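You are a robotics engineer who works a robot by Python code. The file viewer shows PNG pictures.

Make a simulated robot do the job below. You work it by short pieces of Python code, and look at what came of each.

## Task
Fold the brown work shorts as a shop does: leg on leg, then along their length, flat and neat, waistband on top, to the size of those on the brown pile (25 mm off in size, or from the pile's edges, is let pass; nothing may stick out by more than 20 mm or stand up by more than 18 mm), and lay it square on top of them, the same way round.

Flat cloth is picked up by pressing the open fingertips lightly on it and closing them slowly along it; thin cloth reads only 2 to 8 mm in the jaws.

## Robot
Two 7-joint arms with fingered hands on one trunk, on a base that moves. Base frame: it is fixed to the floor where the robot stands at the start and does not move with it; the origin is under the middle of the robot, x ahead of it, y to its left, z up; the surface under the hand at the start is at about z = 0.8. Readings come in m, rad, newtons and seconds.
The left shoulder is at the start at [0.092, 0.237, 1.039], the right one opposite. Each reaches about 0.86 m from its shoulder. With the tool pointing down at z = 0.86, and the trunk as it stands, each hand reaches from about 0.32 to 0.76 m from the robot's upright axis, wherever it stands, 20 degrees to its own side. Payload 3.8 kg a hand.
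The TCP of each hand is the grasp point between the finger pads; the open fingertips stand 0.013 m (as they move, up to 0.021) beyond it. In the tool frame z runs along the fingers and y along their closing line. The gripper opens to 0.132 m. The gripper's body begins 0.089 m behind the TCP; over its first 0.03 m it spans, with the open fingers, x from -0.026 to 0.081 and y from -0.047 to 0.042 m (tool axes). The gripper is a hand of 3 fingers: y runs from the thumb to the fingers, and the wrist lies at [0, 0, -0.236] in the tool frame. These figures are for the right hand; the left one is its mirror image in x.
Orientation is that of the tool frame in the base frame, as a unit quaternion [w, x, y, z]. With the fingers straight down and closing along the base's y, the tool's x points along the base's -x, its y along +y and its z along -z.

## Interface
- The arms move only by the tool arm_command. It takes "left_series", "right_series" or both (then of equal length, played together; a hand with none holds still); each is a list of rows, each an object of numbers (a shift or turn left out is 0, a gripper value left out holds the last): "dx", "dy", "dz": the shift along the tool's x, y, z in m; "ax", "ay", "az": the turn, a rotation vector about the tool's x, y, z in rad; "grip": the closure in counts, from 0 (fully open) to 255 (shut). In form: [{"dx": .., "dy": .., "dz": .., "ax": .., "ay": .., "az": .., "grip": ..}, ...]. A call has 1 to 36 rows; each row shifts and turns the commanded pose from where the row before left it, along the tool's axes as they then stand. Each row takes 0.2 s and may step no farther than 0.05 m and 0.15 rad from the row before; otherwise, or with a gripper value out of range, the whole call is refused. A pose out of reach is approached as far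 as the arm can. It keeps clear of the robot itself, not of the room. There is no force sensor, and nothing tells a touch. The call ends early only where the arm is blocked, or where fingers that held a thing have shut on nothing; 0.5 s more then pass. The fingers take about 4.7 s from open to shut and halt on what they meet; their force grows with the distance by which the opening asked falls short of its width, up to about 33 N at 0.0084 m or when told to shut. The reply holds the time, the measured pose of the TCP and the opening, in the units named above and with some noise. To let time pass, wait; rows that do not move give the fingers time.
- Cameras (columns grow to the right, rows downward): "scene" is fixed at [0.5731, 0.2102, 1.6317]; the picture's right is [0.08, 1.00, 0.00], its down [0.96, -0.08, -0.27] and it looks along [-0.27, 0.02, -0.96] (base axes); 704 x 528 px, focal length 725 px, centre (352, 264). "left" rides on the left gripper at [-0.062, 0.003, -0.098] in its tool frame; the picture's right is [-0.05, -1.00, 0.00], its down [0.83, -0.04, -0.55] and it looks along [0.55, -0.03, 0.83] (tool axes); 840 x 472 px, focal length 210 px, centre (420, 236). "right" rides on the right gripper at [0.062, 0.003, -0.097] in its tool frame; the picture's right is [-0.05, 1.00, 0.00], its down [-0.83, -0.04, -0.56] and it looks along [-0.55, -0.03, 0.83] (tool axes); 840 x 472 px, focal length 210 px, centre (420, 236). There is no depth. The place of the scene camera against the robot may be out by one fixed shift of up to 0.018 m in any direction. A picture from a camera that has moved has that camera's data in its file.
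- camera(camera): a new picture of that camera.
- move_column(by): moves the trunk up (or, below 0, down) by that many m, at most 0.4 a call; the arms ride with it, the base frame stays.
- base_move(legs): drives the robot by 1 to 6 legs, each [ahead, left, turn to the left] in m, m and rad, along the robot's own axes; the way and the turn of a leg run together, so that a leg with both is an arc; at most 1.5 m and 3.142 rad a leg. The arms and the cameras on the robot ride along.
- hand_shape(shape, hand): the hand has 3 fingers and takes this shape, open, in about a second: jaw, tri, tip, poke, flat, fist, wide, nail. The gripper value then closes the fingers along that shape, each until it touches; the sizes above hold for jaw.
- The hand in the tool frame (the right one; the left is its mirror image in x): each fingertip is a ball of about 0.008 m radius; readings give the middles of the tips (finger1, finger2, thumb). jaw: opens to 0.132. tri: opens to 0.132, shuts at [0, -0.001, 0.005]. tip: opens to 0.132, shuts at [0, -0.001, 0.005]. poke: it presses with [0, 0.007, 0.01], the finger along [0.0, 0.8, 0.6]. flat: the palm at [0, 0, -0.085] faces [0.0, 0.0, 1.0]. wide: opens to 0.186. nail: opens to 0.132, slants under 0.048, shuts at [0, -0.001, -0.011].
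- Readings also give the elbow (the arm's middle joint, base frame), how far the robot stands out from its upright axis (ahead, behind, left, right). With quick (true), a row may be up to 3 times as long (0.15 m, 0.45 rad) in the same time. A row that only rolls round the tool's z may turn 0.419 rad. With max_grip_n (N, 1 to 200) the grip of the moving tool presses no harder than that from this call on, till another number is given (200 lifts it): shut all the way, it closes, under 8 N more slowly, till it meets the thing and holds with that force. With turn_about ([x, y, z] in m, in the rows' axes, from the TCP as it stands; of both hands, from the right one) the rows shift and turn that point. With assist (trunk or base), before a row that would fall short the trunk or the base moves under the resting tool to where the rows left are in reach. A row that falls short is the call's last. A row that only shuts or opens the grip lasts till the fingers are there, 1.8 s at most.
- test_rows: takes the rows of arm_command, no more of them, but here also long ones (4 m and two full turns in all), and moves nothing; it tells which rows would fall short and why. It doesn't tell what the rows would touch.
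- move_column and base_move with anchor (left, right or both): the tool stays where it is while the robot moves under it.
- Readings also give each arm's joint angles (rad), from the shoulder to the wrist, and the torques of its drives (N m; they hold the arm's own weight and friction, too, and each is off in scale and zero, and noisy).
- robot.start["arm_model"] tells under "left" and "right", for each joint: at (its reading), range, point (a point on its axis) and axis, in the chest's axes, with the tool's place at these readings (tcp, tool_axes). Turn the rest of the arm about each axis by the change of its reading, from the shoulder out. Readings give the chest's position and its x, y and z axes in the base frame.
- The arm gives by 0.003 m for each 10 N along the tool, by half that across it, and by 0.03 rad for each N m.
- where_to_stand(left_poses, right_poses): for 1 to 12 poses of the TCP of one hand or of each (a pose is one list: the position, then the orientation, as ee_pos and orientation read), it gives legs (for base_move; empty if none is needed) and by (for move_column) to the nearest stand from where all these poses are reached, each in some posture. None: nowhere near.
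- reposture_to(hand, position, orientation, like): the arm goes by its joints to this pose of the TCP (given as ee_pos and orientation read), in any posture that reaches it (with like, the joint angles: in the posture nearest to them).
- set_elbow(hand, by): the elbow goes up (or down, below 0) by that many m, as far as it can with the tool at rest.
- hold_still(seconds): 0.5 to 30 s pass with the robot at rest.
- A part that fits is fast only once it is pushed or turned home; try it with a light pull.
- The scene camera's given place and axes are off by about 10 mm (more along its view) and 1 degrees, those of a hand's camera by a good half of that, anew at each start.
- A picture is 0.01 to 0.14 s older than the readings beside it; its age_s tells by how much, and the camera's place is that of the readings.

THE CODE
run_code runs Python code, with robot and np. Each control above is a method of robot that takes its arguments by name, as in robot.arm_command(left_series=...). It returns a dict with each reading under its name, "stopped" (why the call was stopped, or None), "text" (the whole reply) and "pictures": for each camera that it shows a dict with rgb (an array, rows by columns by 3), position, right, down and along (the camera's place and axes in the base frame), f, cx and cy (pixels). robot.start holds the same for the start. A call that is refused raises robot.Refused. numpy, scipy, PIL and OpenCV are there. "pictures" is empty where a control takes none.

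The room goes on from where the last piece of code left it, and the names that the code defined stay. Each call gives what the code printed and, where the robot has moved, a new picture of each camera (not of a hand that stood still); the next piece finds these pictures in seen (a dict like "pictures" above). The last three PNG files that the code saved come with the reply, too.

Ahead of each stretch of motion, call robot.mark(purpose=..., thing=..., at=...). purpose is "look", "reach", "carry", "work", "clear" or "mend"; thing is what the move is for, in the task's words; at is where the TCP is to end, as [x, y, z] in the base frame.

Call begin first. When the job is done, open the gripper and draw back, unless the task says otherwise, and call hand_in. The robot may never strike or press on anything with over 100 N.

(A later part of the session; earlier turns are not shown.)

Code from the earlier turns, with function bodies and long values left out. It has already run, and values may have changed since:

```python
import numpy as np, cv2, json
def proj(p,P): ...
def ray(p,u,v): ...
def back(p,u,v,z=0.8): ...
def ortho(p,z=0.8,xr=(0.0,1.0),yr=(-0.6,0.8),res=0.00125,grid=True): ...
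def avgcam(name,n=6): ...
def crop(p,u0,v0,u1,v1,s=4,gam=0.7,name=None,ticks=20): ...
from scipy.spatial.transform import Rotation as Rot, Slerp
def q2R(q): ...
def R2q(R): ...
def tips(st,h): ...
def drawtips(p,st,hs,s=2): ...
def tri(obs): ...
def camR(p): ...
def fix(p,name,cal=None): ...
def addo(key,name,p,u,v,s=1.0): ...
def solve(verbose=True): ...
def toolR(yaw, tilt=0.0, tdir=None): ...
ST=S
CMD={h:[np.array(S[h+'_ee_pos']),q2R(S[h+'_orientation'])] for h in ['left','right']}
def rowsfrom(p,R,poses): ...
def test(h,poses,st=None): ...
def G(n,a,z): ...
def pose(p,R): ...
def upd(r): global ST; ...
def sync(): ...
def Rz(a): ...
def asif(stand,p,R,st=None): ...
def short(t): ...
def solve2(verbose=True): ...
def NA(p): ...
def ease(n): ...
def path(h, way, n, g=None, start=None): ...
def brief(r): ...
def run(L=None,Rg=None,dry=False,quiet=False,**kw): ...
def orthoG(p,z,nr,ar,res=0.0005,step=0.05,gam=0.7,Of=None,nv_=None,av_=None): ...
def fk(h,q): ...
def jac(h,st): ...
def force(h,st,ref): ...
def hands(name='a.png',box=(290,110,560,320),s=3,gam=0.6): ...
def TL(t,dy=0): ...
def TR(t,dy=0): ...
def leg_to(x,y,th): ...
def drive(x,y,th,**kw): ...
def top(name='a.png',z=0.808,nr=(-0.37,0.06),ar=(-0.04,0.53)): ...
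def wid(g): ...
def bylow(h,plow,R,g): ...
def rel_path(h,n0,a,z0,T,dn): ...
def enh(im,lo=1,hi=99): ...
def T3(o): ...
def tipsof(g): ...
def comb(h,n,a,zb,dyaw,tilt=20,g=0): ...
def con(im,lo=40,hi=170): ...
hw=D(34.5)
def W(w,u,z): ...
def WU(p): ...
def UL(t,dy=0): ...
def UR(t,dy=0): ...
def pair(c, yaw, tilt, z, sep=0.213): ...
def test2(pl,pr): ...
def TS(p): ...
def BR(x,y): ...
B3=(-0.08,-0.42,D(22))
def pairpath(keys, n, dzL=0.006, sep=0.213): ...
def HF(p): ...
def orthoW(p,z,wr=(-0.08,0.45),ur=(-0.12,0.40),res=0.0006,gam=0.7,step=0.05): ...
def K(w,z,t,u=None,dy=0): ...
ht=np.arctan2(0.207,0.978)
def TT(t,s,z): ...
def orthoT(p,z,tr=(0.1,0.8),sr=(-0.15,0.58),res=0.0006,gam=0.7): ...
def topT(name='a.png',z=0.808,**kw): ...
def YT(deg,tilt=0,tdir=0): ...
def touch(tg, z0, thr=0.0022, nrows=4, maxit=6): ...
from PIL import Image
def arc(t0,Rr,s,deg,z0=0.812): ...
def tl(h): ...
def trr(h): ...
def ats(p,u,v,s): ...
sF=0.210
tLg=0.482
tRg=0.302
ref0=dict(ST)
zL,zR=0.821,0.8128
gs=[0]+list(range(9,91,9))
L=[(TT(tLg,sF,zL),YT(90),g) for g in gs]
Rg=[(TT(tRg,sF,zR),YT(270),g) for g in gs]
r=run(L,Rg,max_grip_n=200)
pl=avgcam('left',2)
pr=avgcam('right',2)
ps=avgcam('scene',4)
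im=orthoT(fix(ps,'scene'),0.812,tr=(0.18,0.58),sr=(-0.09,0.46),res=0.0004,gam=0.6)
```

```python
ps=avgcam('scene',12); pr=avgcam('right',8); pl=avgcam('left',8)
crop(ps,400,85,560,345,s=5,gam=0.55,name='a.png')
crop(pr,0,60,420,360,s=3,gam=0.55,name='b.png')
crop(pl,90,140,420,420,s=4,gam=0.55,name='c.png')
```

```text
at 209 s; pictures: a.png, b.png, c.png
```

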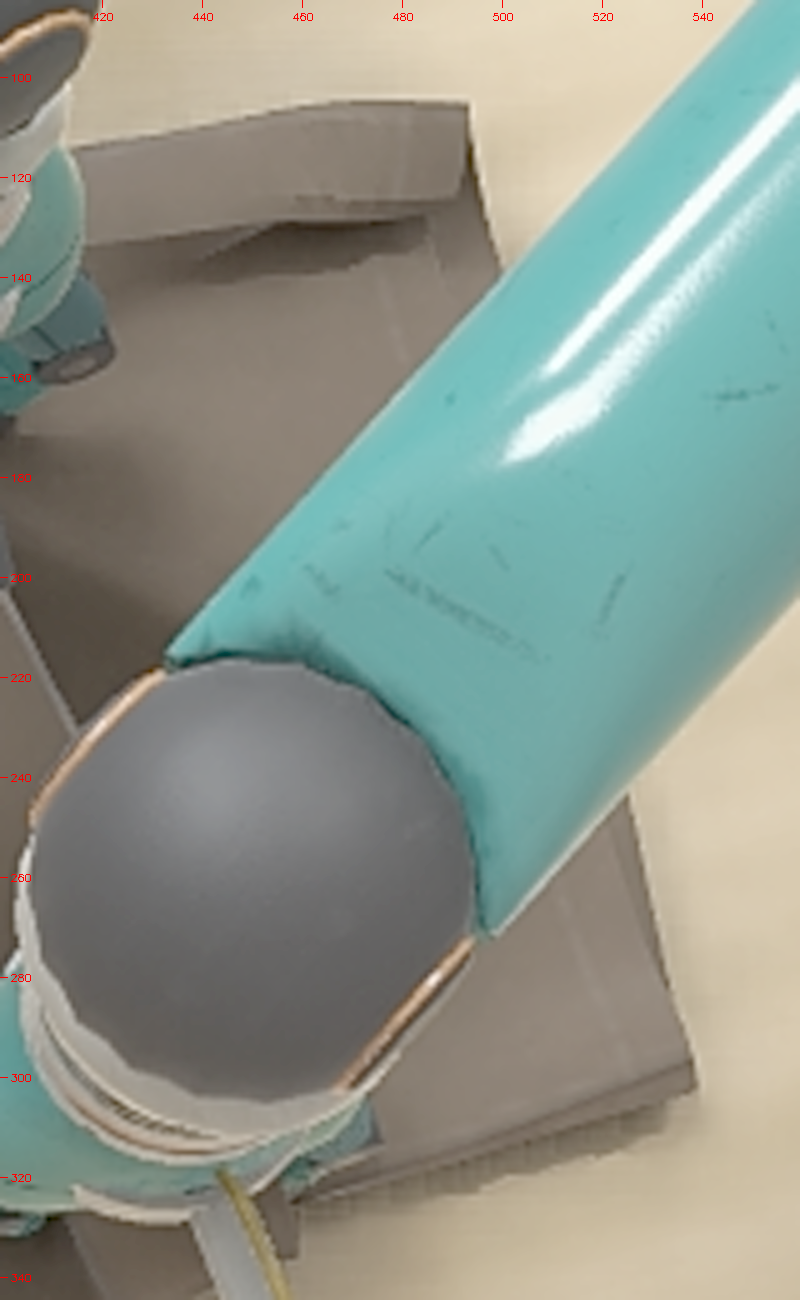

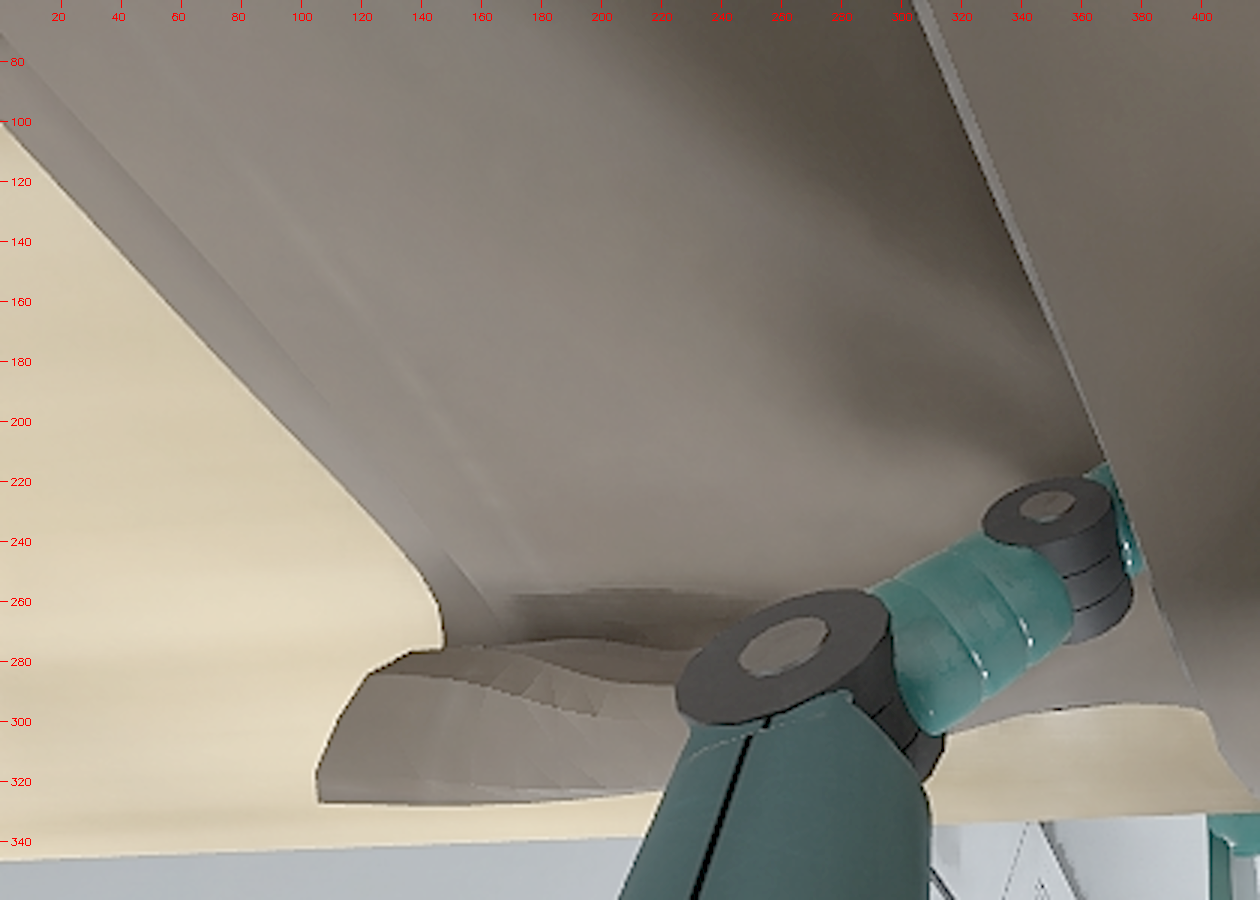

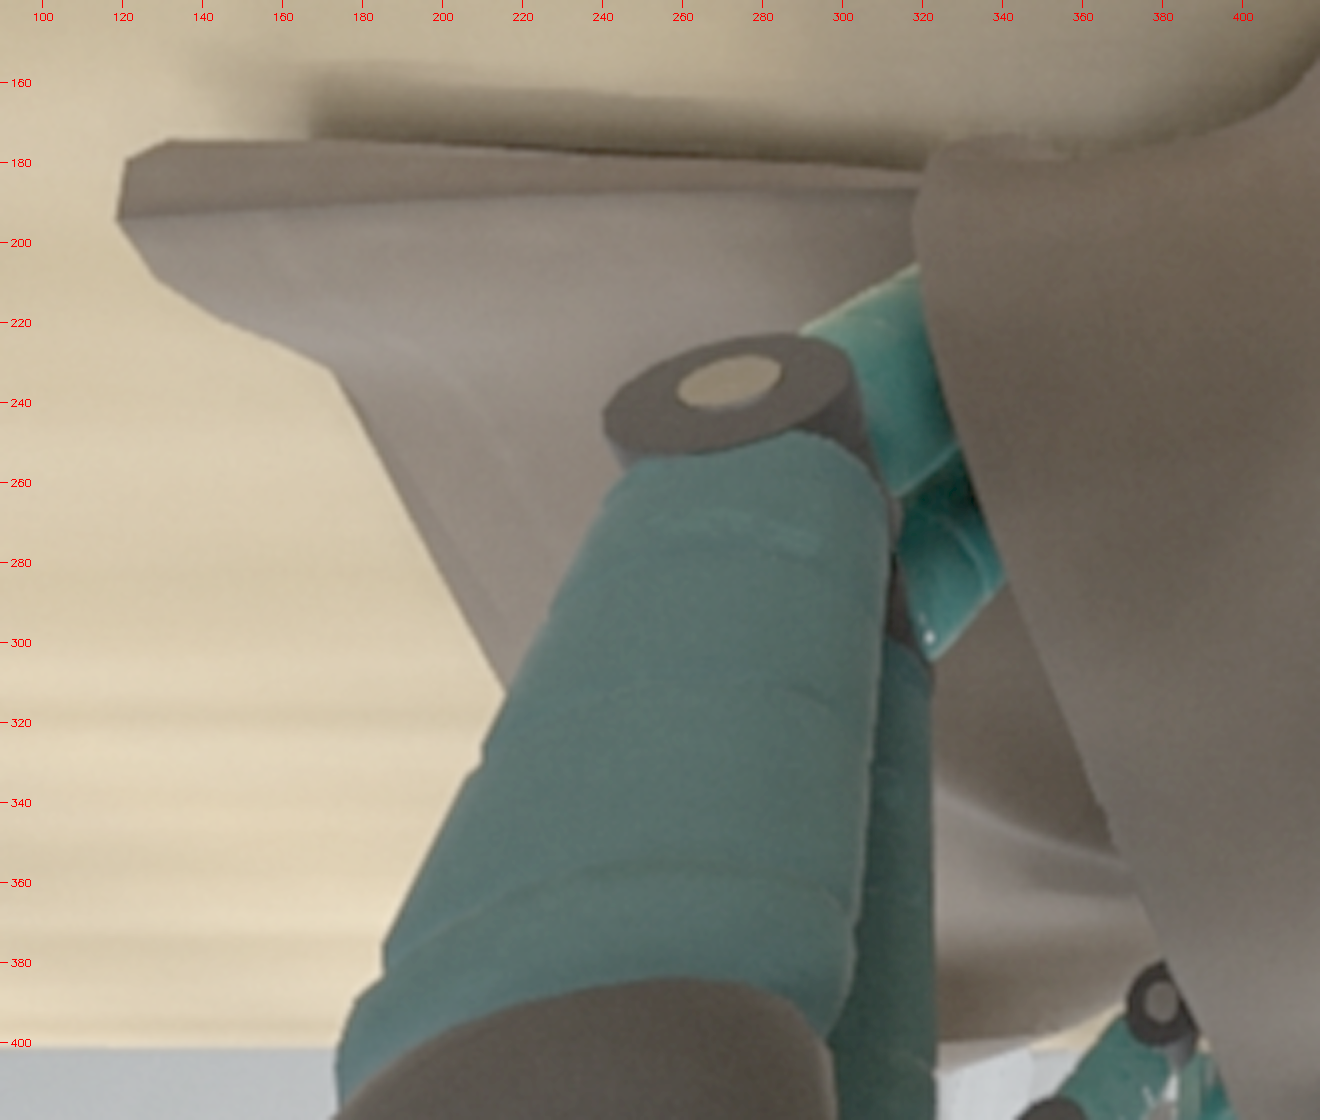

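```python
rr=robot.camera(camera='right')
print({k:rr[k] for k in rr if 'width' in k or 'tips' in k or 'ee_pos' in k})
fr=fix(pr,'right'); fl=fix(pl,'left'); fs=fix(ps,'scene')
print('front hem',[TS(back(fr,*uv,z=0.811)).tolist() for uv in [(0,100),(70,176),(135,245)]])
print('back hem',[TS(back(fr,*uv,z=0.813)).tolist() for uv in [(0,72),(110,195),(165,270)]])
print('left cam hem',[TS(back(fl,*uv,z=0.812)).tolist() for uv in [(173,232),(215,312)]])
print('scene hem',[TS(back(fs,*uv,z=0.812)).tolist() for uv in [(499.5,138),(487,138),(525,244),(538,300)]])
print('scene waist',[TS(back(fs,*uv,z=0.812)).tolist() for uv in [(205,272),(268,419)]])
```

```text
{}
front hem [[0.366, 0.372, 0.811], [0.335, 0.375, 0.811], [0.294, 0.377, 0.811]]
back hem [[0.374, 0.359, 0.813], [0.325, 0.361, 0.813], [0.275, 0.371, 0.813]]
left cam hem [[0.465, 0.362, 0.812], [0.386, 0.374, 0.812]]
scene hem [[0.296, 0.376, 0.812], [0.292, 0.362, 0.812], [0.433, 0.359, 0.812], [0.5, 0.35, 0.812]]
scene waist [[0.36, -0.007, 0.812], [0.541, 0.019, 0.812]]
at 209 s; pictures: none, as the robot has not moved
```

```python
gs=[200,215,230,245,255,255,255,255]
L=[(TT(tLg,sF,zL+0.0005),YT(90),g) for g in gs]; Rg=[(TT(tRg,sF,zR+0.0005),YT(270),g) for g in gs]
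r=run(L,Rg,max_grip_n=200)
ps=avgcam('scene',4)
im=orthoT(fix(ps,'scene'),0.812,tr=(0.18,0.58),sr=(-0.09,0.46),res=0.0004,gam=0.6)
Image.fromarray(np.array(im).astype(np.uint8)).save('a.png')
hands('b.png',box=(260,110,580,440),s=3)
```

```text
t=210.7 stopped=None base=[-0.0682, 0.1153, 0.282] chest=[-0.0557, 0.1202, 1.1476]
 left p=[0.4294, 0.3047, 0.8236] err=[ 1.3 -0.6  2.1] rot=[ 0.    -0.004 -0.   ] w=0.0147 tips=[[-0.0117, 0.0121, 0.0025], [0.0119, 0.0126, 0.0034], [0.0007, -0.008, 0.0009]]
    q=[1.66, 0.606, -1.396, 1.365, -1.648, 1.386, -0.529] tq=[16.08, 4.29, 6.08, 0.56, 0.11, -0.09, 0.01] elbow=[0.211, 0.501, 1.1162]
 right p=[0.2517, 0.2663, 0.8151] err=[-0.3 -1.7  1.8] rot=[ 0.004 -0.002  0.002] w=0.0171 tips=[[0.012, 0.0131, 0.0031], [-0.0119, 0.0129, 0.0029], [0.0002, -0.0069, 0.0009]]
    q=[1.95, 0.426, -1.744, 1.834, -1.583, 1.107, 0.3] tq=[12.74, 4.36, 4.39, -0.08, 0.22, -0.25, 0.13] elbow=[0.3561, 0.0191, 1.1839]
at 211 s; pictures: scene, right, left, a.png, b.png
```

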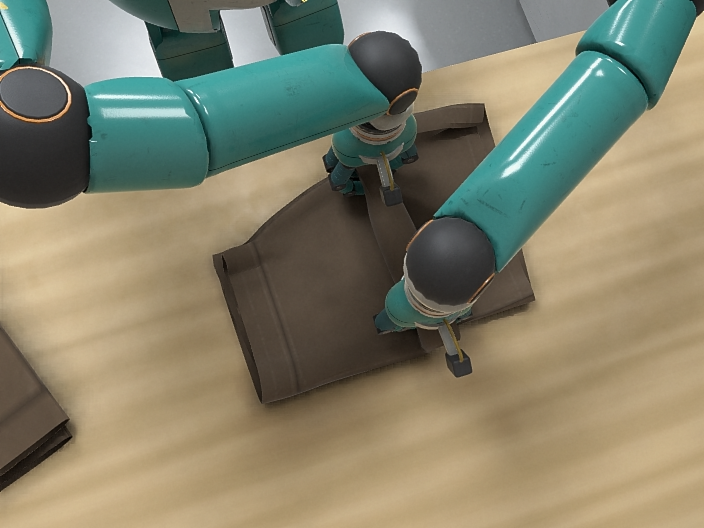

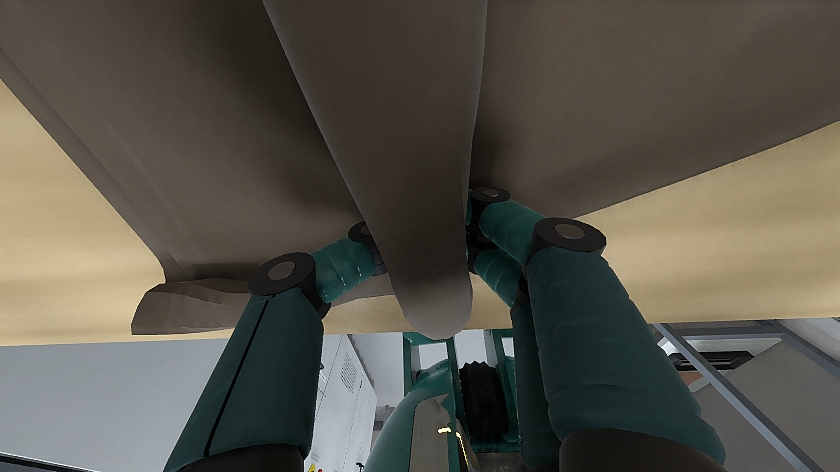

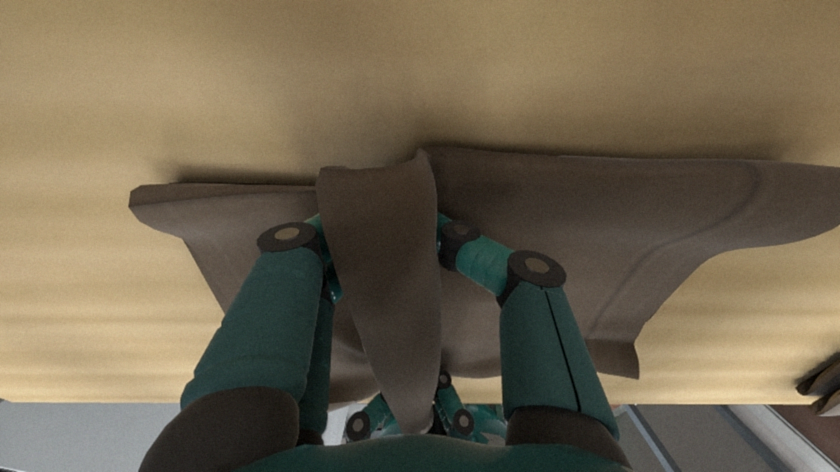

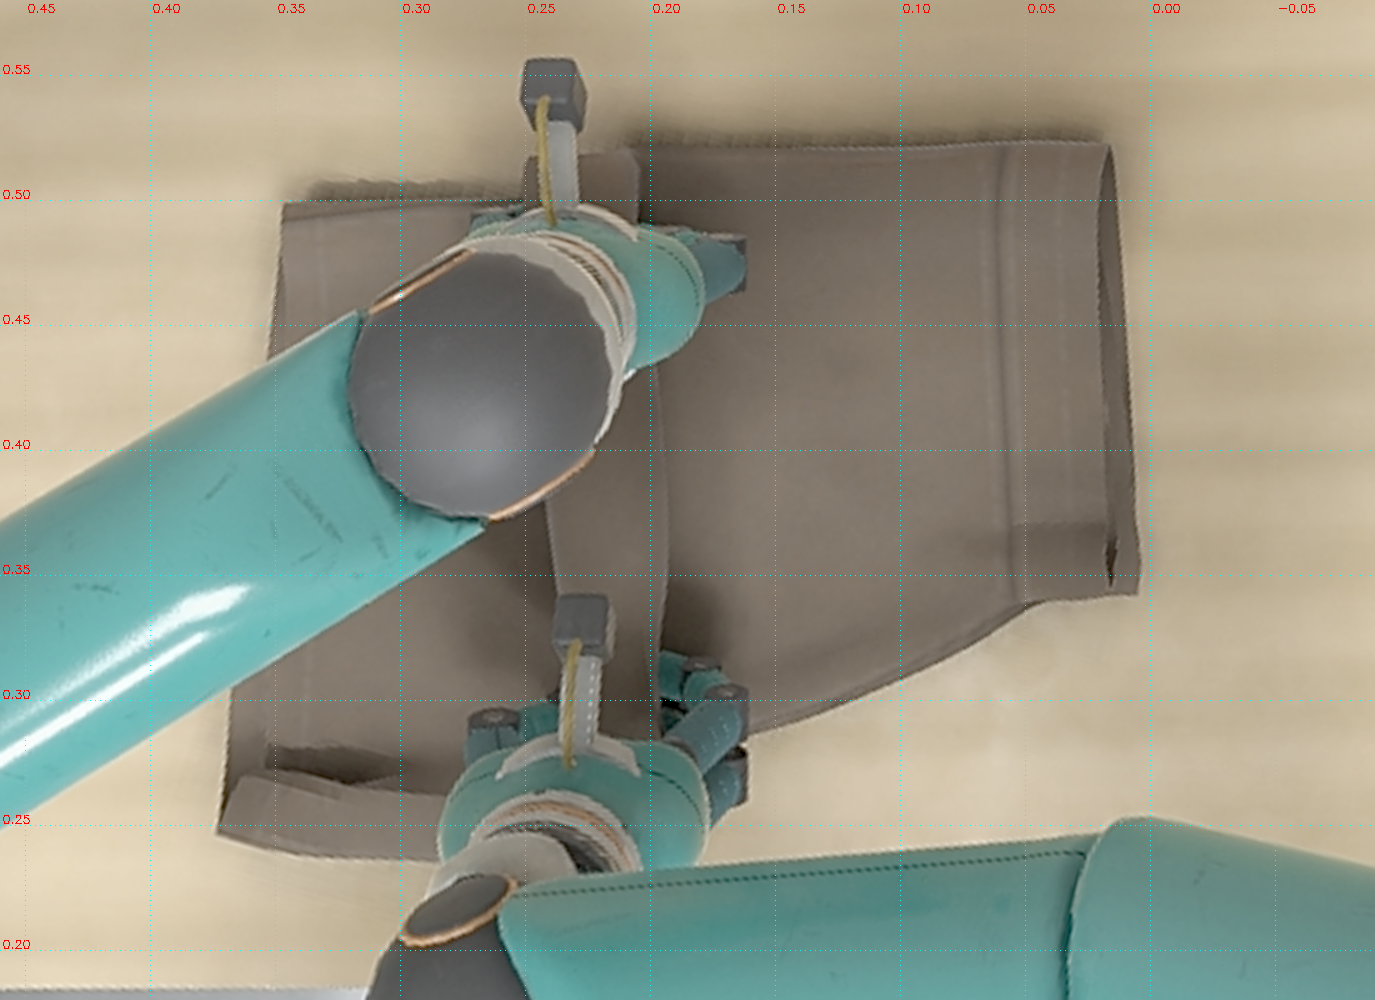

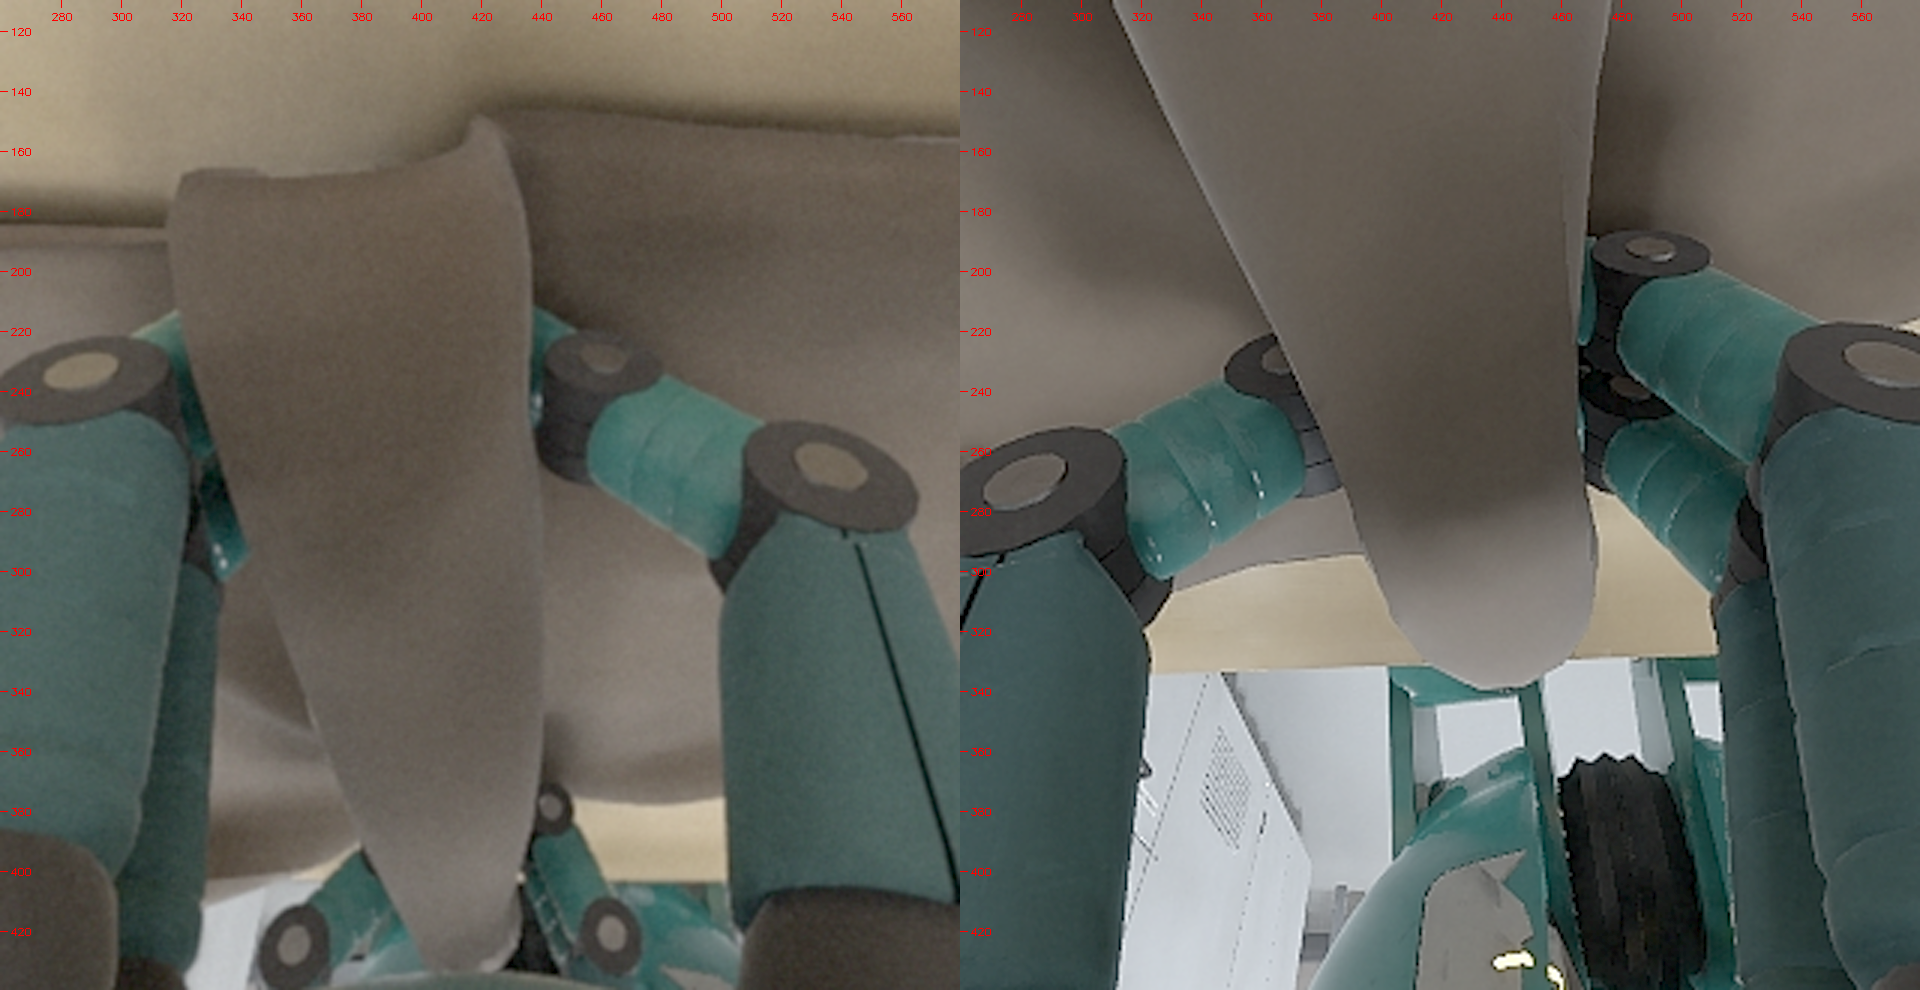

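```python
robot.mark(purpose="mend", thing="brown work shorts", at=[float(v) for v in TT(tRg,sF,zR)])
Rg=[(TT(tRg,sF,0.818),YT(270),232)]
n=6
for i in range(1,n+1):
    f=i/n
    Rg.append((TT(tRg,sF+0.0155*f,0.8225),YT(270),int(round(226+(174-226)*f))))
Rg+=[Rg[-1]]
r=run(None,Rg)
ps=avgcam('scene',3)
im=orthoT(fix(ps,'scene'),0.812,tr=(0.18,0.58),sr=(-0.09,0.46),res=0.0004,gam=0.6)
Image.fromarray(np.array(im).astype(np.uint8)).save('a.png')
```

```text
t=212.4 stopped=None base=[-0.0682, 0.1153, 0.282] chest=[-0.0552, 0.1207, 1.1472]
 left p=[0.4294, 0.3048, 0.8236] err=[ 1.3 -0.5  2.1] rot=[-0.002 -0.002 -0.   ] w=0.0147 tips=[[-0.0117, 0.0121, 0.0025], [0.0119, 0.0126, 0.0034], [0.0007, -0.008, 0.0009]]
    q=[1.662, 0.606, -1.396, 1.367, -1.648, 1.386, -0.529] tq=[16.29, 4.53, 6.09, 0.89, 0.13, -0.04, 0.04] elbow=[0.2109, 0.502, 1.116]
 right p=[0.249, 0.2821, 0.8221] err=[ 0.2 -1.  -0.4] rot=[0.004 0.    0.002] w=0.0416 tips=[[0.0116, 0.0285, 0.0047], [-0.0126, 0.0288, 0.0053], [-0.0004, -0.0297, 0.0035]]
    q=[1.979, 0.389, -1.735, 1.789, -1.541, 1.11, 0.286] tq=[14.91, 5.54, 5.17, -0.4, 0.24, -0.15, 0.08] elbow=[0.3512, 0.0318, 1.1891]
at 212 s; pictures: scene, right, a.png
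```

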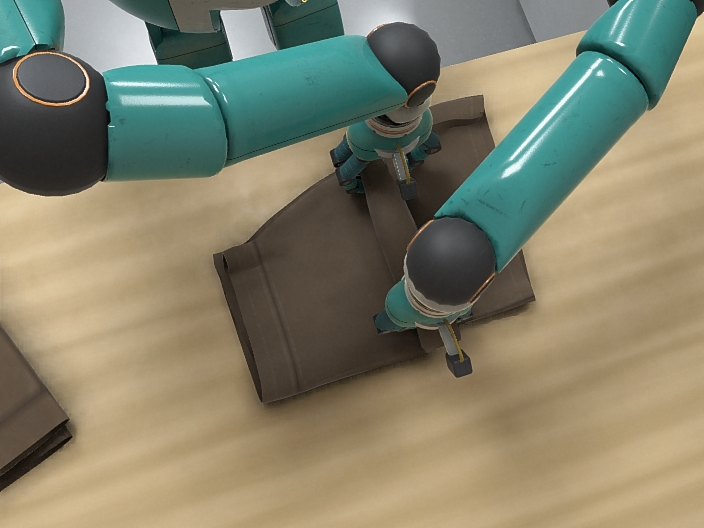

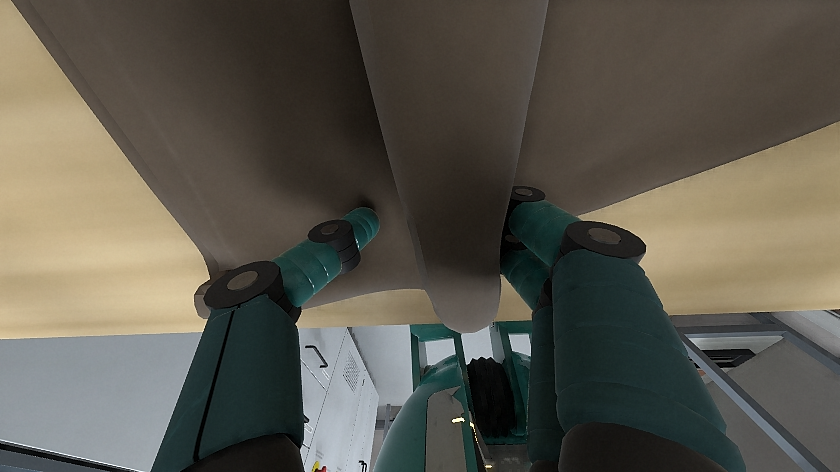

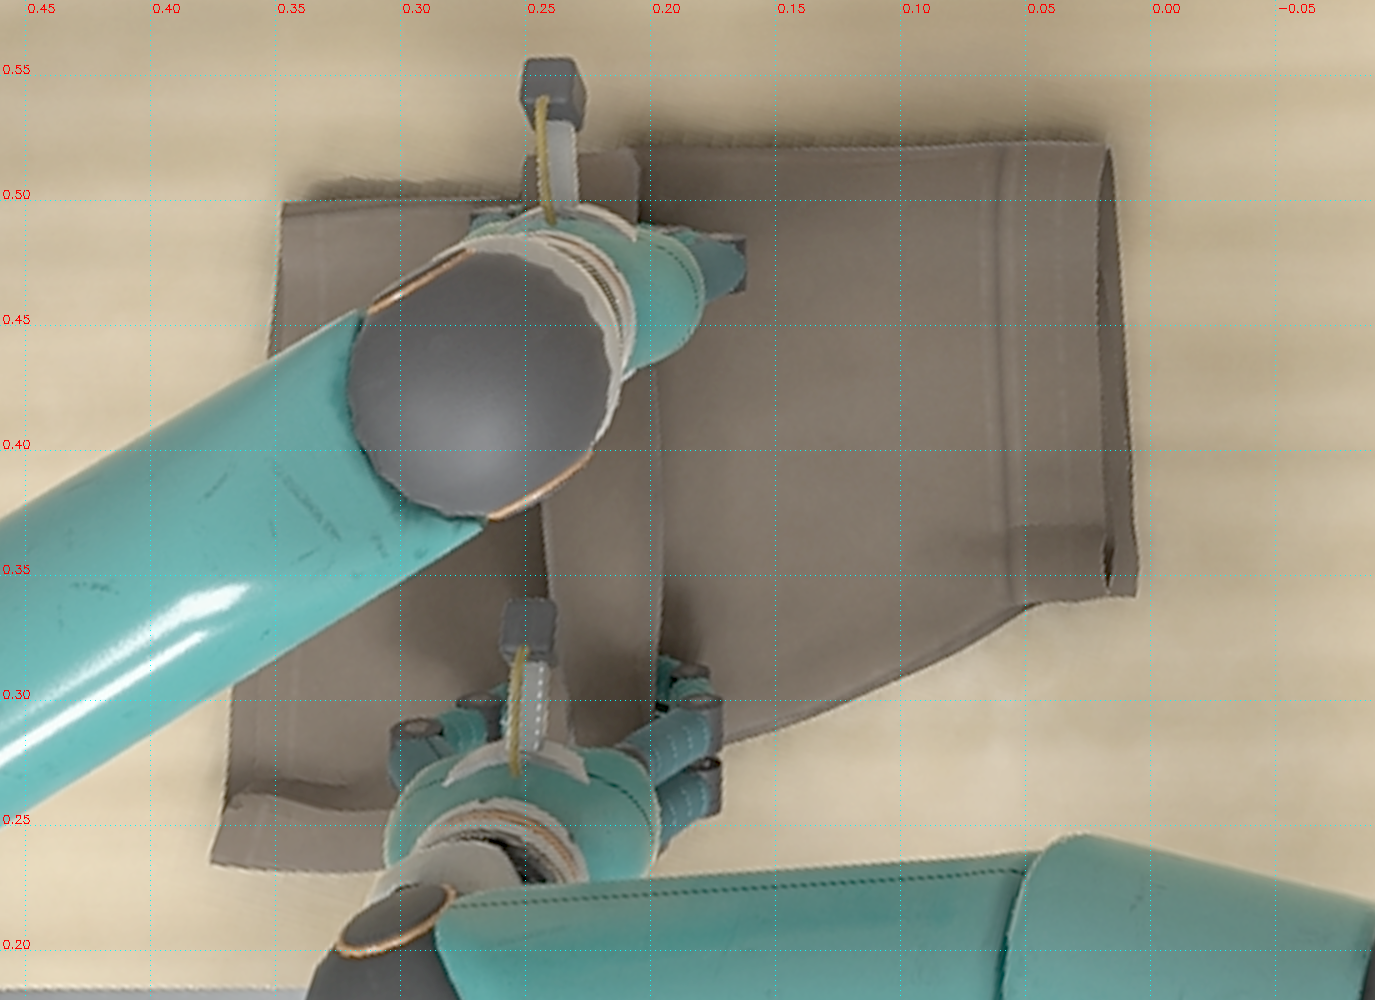

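```python
Rt=lambda a: YT(270)@Rot.from_rotvec([a,0,0]).as_matrix()
Rg=[(TT(tRg,sF+0.0155,0.816),Rt(-0.02),174),(TT(tRg,sF+0.0155,0.8128),Rt(-0.035),174),(TT(tRg,sF+0.0155,0.8128),Rt(-0.035),174)]
n=7
for i in range(1,n+1):
    f=i/n
    Rg.append((TT(tRg,sF+0.0155*(1-f),0.8128),Rt(-0.035),int(round(174+(232-174)*max(0,f-0.07)))))
Rg+=[(TT(tRg,sF,0.813),Rt(-0.02),245),(TT(tRg,sF,0.8133),Rt(0),255),(TT(tRg,sF,0.8133),Rt(0),255),(TT(tRg,sF,0.8133),Rt(0),255)]
r=run(None,Rg)
ps=avgcam('scene',3)
im=orthoT(fix(ps,'scene'),0.812,tr=(0.18,0.58),sr=(-0.09,0.46),res=0.0004,gam=0.6)
Image.fromarray(np.array(im).astype(np.uint8)).save('a.png')
```

```text
t=215.3 stopped=None base=[-0.0682, 0.1153, 0.282] chest=[-0.0555, 0.1208, 1.1472]
 left p=[0.4292, 0.3048, 0.8236] err=[ 1.1 -0.5  2.1] rot=[-0.002 -0.004 -0.   ] w=0.0147 tips=[[-0.0117, 0.0121, 0.0025], [0.0119, 0.0126, 0.0034], [0.0007, -0.008, 0.0009]]
    q=[1.662, 0.606, -1.396, 1.367, -1.648, 1.386, -0.529] tq=[15.81, 4.11, 5.8, 0.58, 0.1, -0.08, 0.01] elbow=[0.2109, 0.502, 1.116]
 right p=[0.2509, 0.2693, 0.8176] err=[-1.1  1.3  4.3] rot=[0.008 0.001 0.004] w=0.0185 tips=[[0.0118, 0.012, 0.0028], [-0.0132, 0.0138, 0.0036], [0.0008, -0.0102, -0.0005]]
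    q=[1.965, 0.424, -1.749, 1.831, -1.567, 1.094, 0.295] tq=[11.29, 5.02, 1.46, 0.29, 0.39, 0.71, 0.08] elbow=[0.3552, 0.0209, 1.188]
at 215 s; pictures: scene, right, a.png
```

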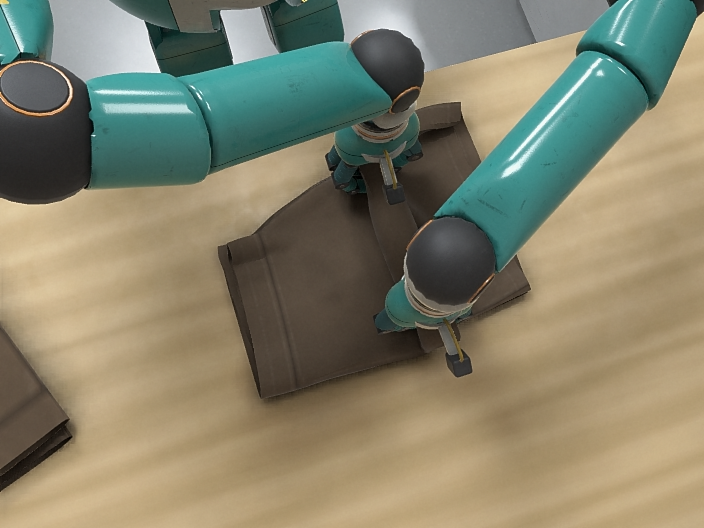

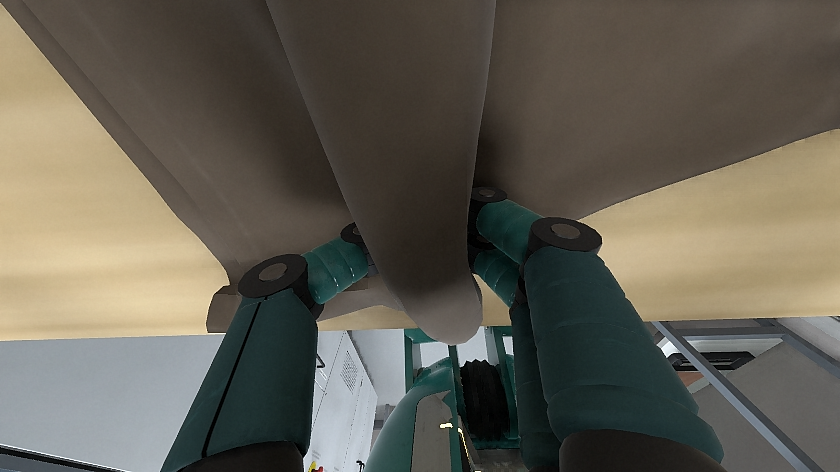

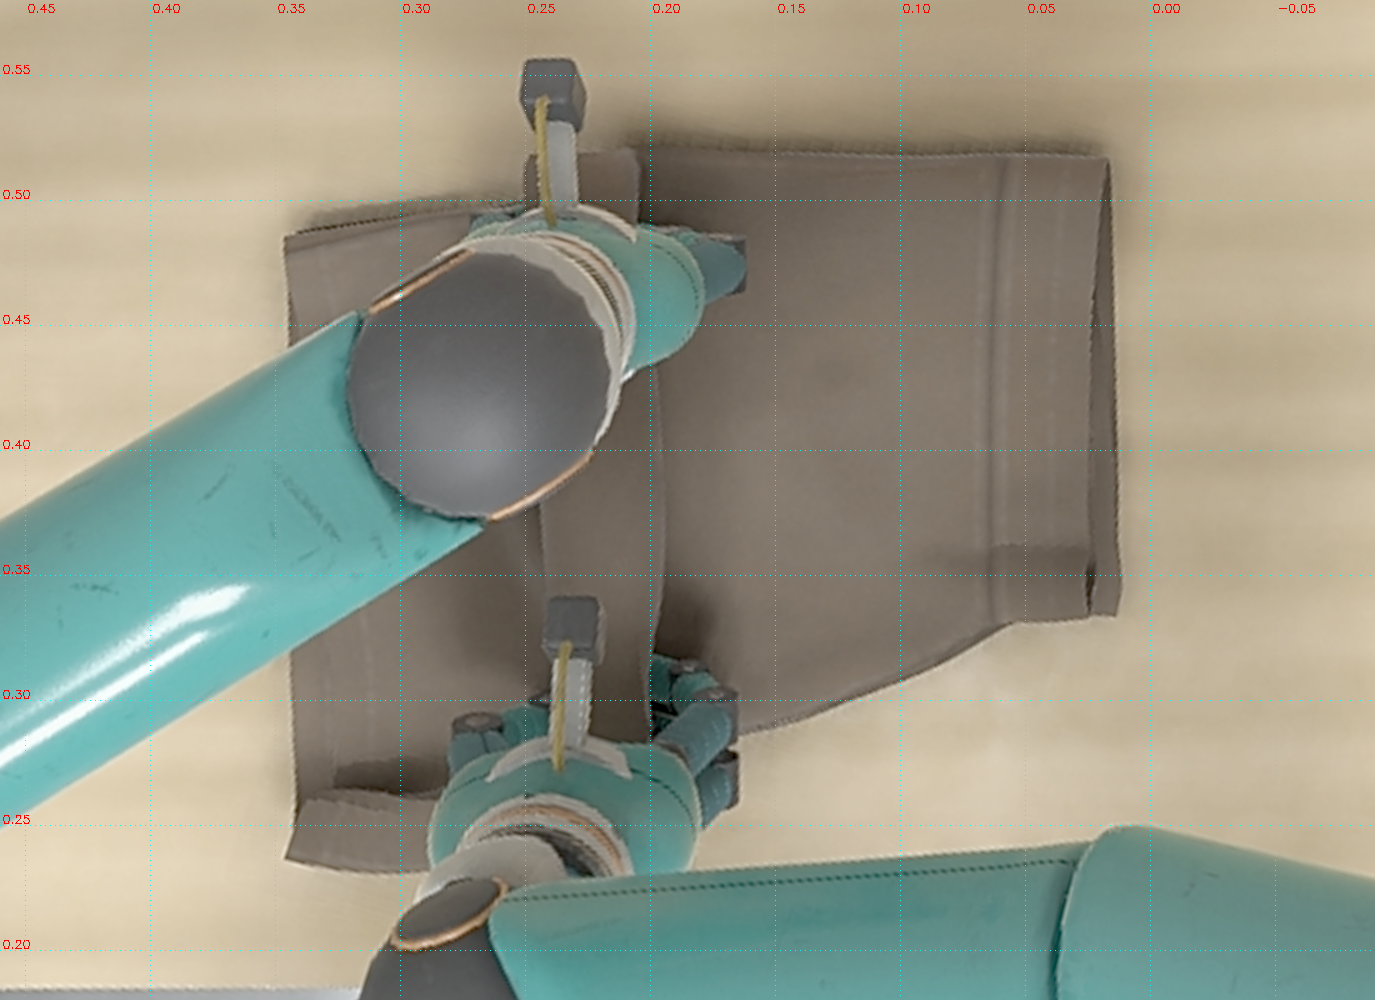

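```python
robot.mark(purpose="carry", thing="brown work shorts", at=[float(v) for v in TT(tLg,sF,0.916)])
L=path('left',[(TT(tLg,sF,0.916),YT(90))],6,g=255); Rg=path('right',[(TT(tRg,sF,0.908),YT(270))],6,g=255)
r=run(L,Rg)
ps=avgcam('scene',3)
im=orthoT(fix(ps,'scene'),0.812,tr=(0.18,0.58),sr=(-0.09,0.46),res=0.0004,gam=0.6)
Image.fromarray(np.array(im).astype(np.uint8)).save('a.png')
```

```text
t=217.0 stopped=None base=[-0.0682, 0.1153, 0.282] chest=[-0.0548, 0.1207, 1.1472]
 left p=[0.4292, 0.3051, 0.9167] err=[ 1.1 -0.2  0.7] rot=[ 0.002  0.004 -0.   ] w=0.0143 tips=[[-0.0117, 0.0121, 0.0025], [0.0119, 0.0126, 0.0034], [0.0007, -0.008, 0.0009]]
    q=[1.789, 0.668, -1.319, 1.417, -1.538, 1.531, -0.517] tq=[18.42, 5.4, 7.62, 0.11, 0.01, 0.05, 0.05] elbow=[0.211, 0.508, 1.165]
 right p=[0.2515, 0.2668, 0.9076] err=[-0.5 -1.2 -0.4] rot=[0.002 0.002 0.002] w=0.0182 tips=[[0.0118, 0.012, 0.0028], [-0.0132, 0.0138, 0.0036], [0.0003, -0.0099, 0.0005]]
    q=[2.091, 0.52, -1.614, 1.895, -1.396, 1.22, 0.257] tq=[14.52, 5.93, 6.46, -1.03, 0.38, 0.02, 0.08] elbow=[0.3529, 0.0019, 1.241]
at 217 s; pictures: scene, right, left, a.png
```

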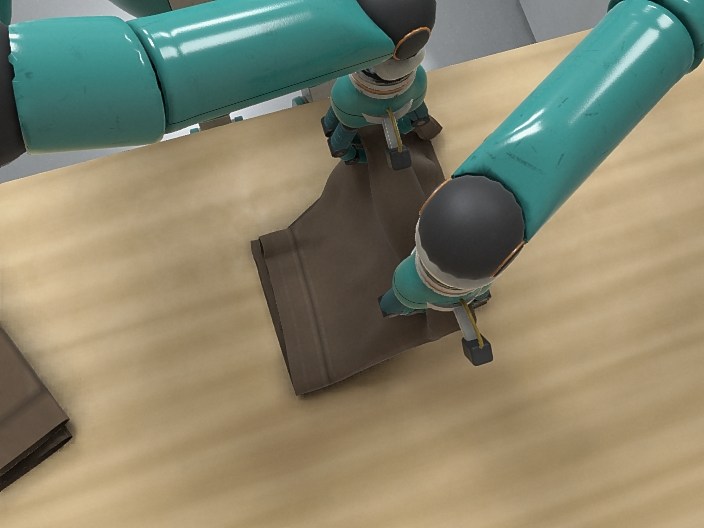

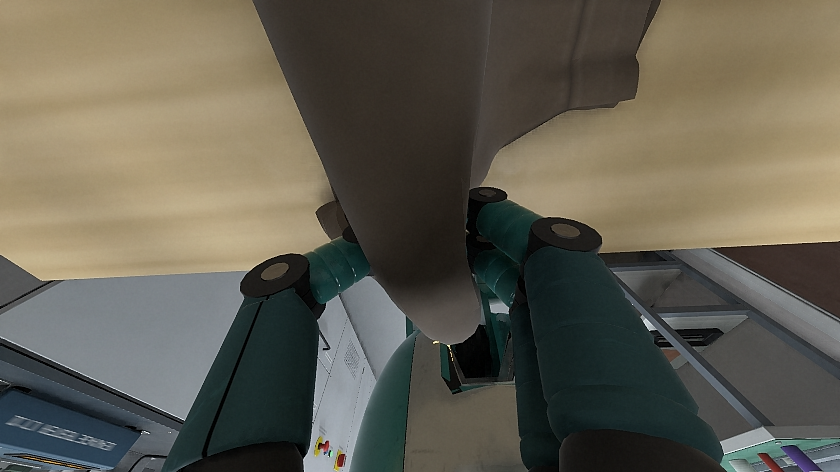

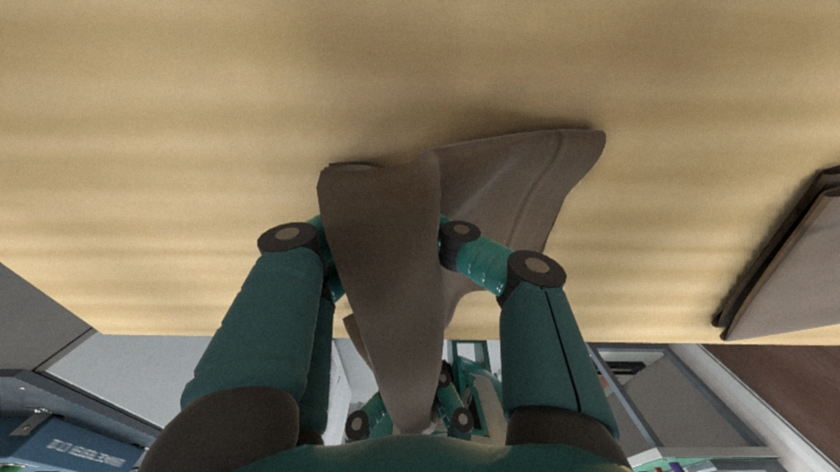

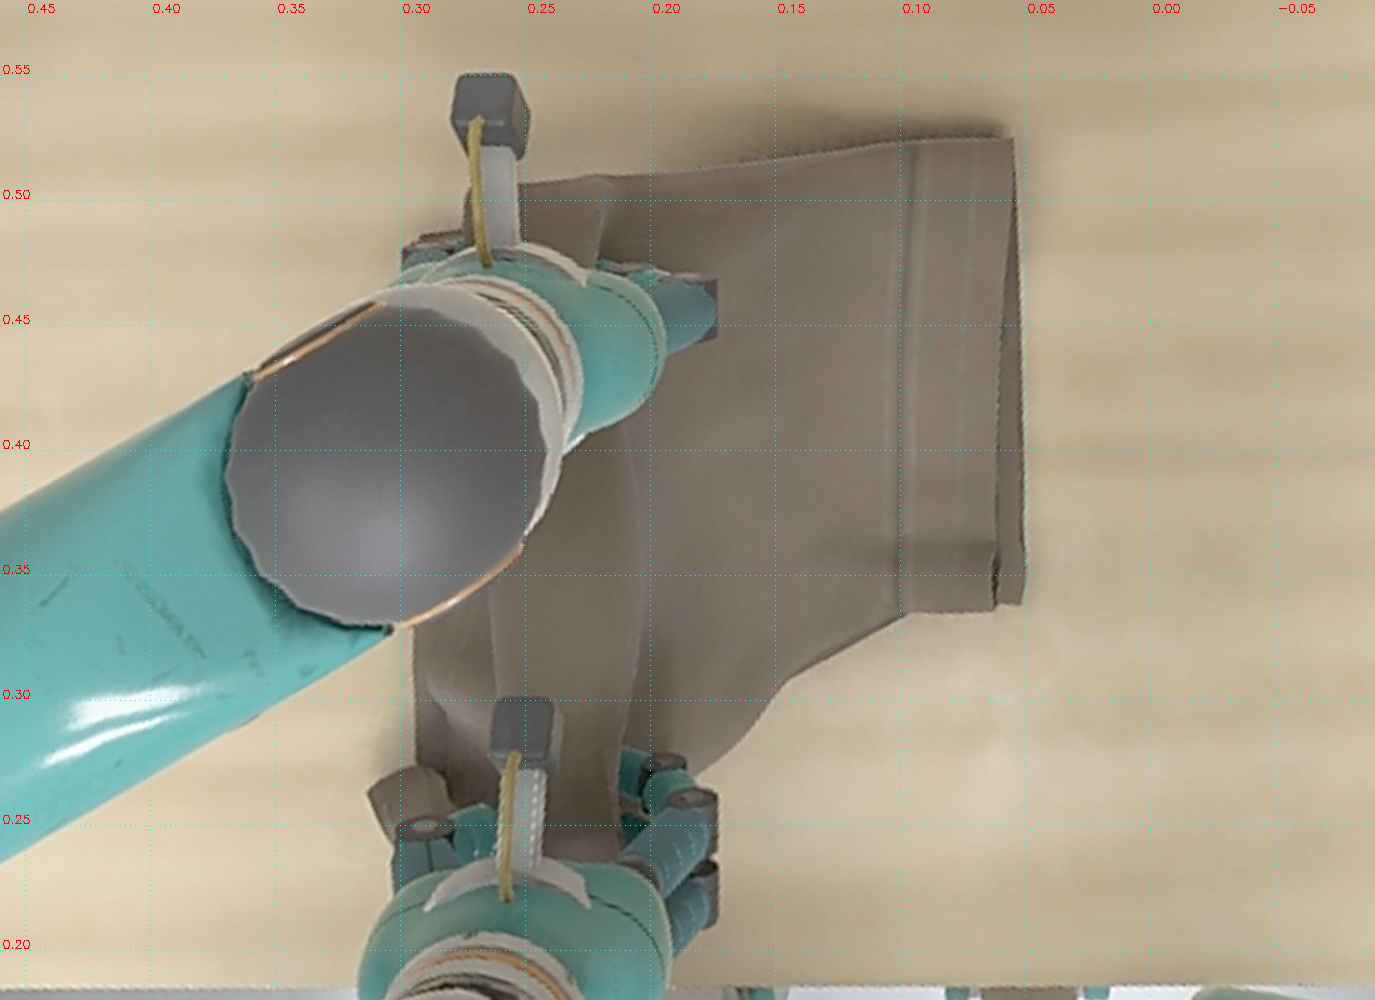

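```python
sep=0.18
c0=(CMD['left'][0]+CMD['right'][0])[:2]/2
a,b_=pair(c0,ht-np.pi/2,0,0.908,sep)
print(a[0],CMD['left'][0],np.abs(a[1]-CMD['left'][1]).max()); print(b_[0],CMD['right'][0],np.abs(b_[1]-CMD['right'][1]).max())
bx,by,bth=ST['robot x, y, heading']
rel=lambda x,y:(bx+x*np.cos(bth)-y*np.sin(bth),by+x*np.sin(bth)+y*np.cos(bth))
yawc=bth+(hw-B3[2])
print(np.degrees(yawc))
keys=[(*c0,0.908,ht-np.pi/2,0),(*(c0+[0.005,0]),1.0,ht-np.pi/2+0.03,0),(*rel(0.47,0.05),1.06,ht-np.pi/2+0.6,3),(*rel(0.52,0.0),1.075,yawc-0.15,18)]
L,Rg=pairpath(keys,24,dzL=0.008,sep=sep)
print(len(L),L[0])
print(short(test2(L,Rg)))
for ps_,h in ((L,'left'),(Rg,'right')):
    rows=rowsfrom(*CMD[h],ps_); print(max(np.linalg.norm([r_['ax'],r_['ay'],r_['az']]) for r_ in rows),max(np.linalg.norm([r_['dx'],r_['dy'],r_['dz']]) for r_ in rows))
print(K(0.3,1.075,30))
```

```text
[0.42806878 0.30525582 0.908     ] [0.42806878 0.30525582 0.916     ] 1.1102230246251565e-16
[0.25197005 0.26798339 0.908     ] [0.25197005 0.26798339 0.908     ] 2.7755575615628914e-17
28.657409822689214
24 (array([0.4285946 , 0.3053525 , 0.93494099]), array([[-0.97809834, -0.20814333,  0.        ],
       [-0.20814333,  0.97809834,  0.        ],
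       [-0.        ,  0.        , -1.        ]]))
every row is in reach
0.12453098517611944 0.023101717573060607
0.12453098517611921 0.023116593515923555
(np.float64(0.6179355494755651), np.float64(-0.17641967817088694), 1.075, np.float64(0.6021385919380436), 30)
at 217 s; pictures: scene
```

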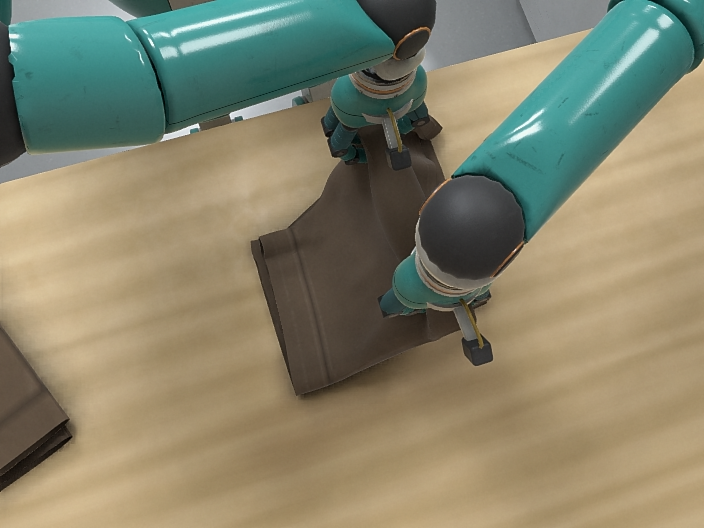

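```python
robot.mark(purpose="carry", thing="brown work shorts", at=[float(v) for v in L[-1][0]])
r=run(L,Rg)
```

```text
t=222.5 stopped=None base=[-0.0682, 0.1153, 0.282] chest=[-0.0549, 0.1209, 1.1475]
 left p=[0.4018, 0.3452, 1.083] err=[ 1.4  0.7 -0. ] rot=[0.003 0.002 0.003] w=0.0136 tips=[[-0.0121, 0.0113, 0.0031], [0.0119, 0.0126, 0.0034], [0.0007, -0.008, 0.0009]]
    q=[2.075, 0.962, -1.299, 1.782, -1.522, 1.588, 1.354] tq=[15.58, 4.56, 7.58, -2.03, -0.29, -0.14, 0.0] elbow=[0.154, 0.5561, 1.2741]
 right p=[0.4629, 0.1747, 1.0743] err=[ 0.8 -0.8 -0.7] rot=[-0.002 -0.002 -0.001] w=0.0164 tips=[[0.0118, 0.012, 0.0028], [-0.0123, 0.0123, 0.0044], [0.0003, -0.0099, 0.0005]]
    q=[2.068, 0.988, -1.333, 1.77, -1.517, 1.508, -1.96] tq=[15.79, 4.53, 6.66, -1.41, -0.06, -0.14, 0.16] elbow=[0.353, -0.1458, 1.2721]
at 223 s; pictures: scene, right, left
```

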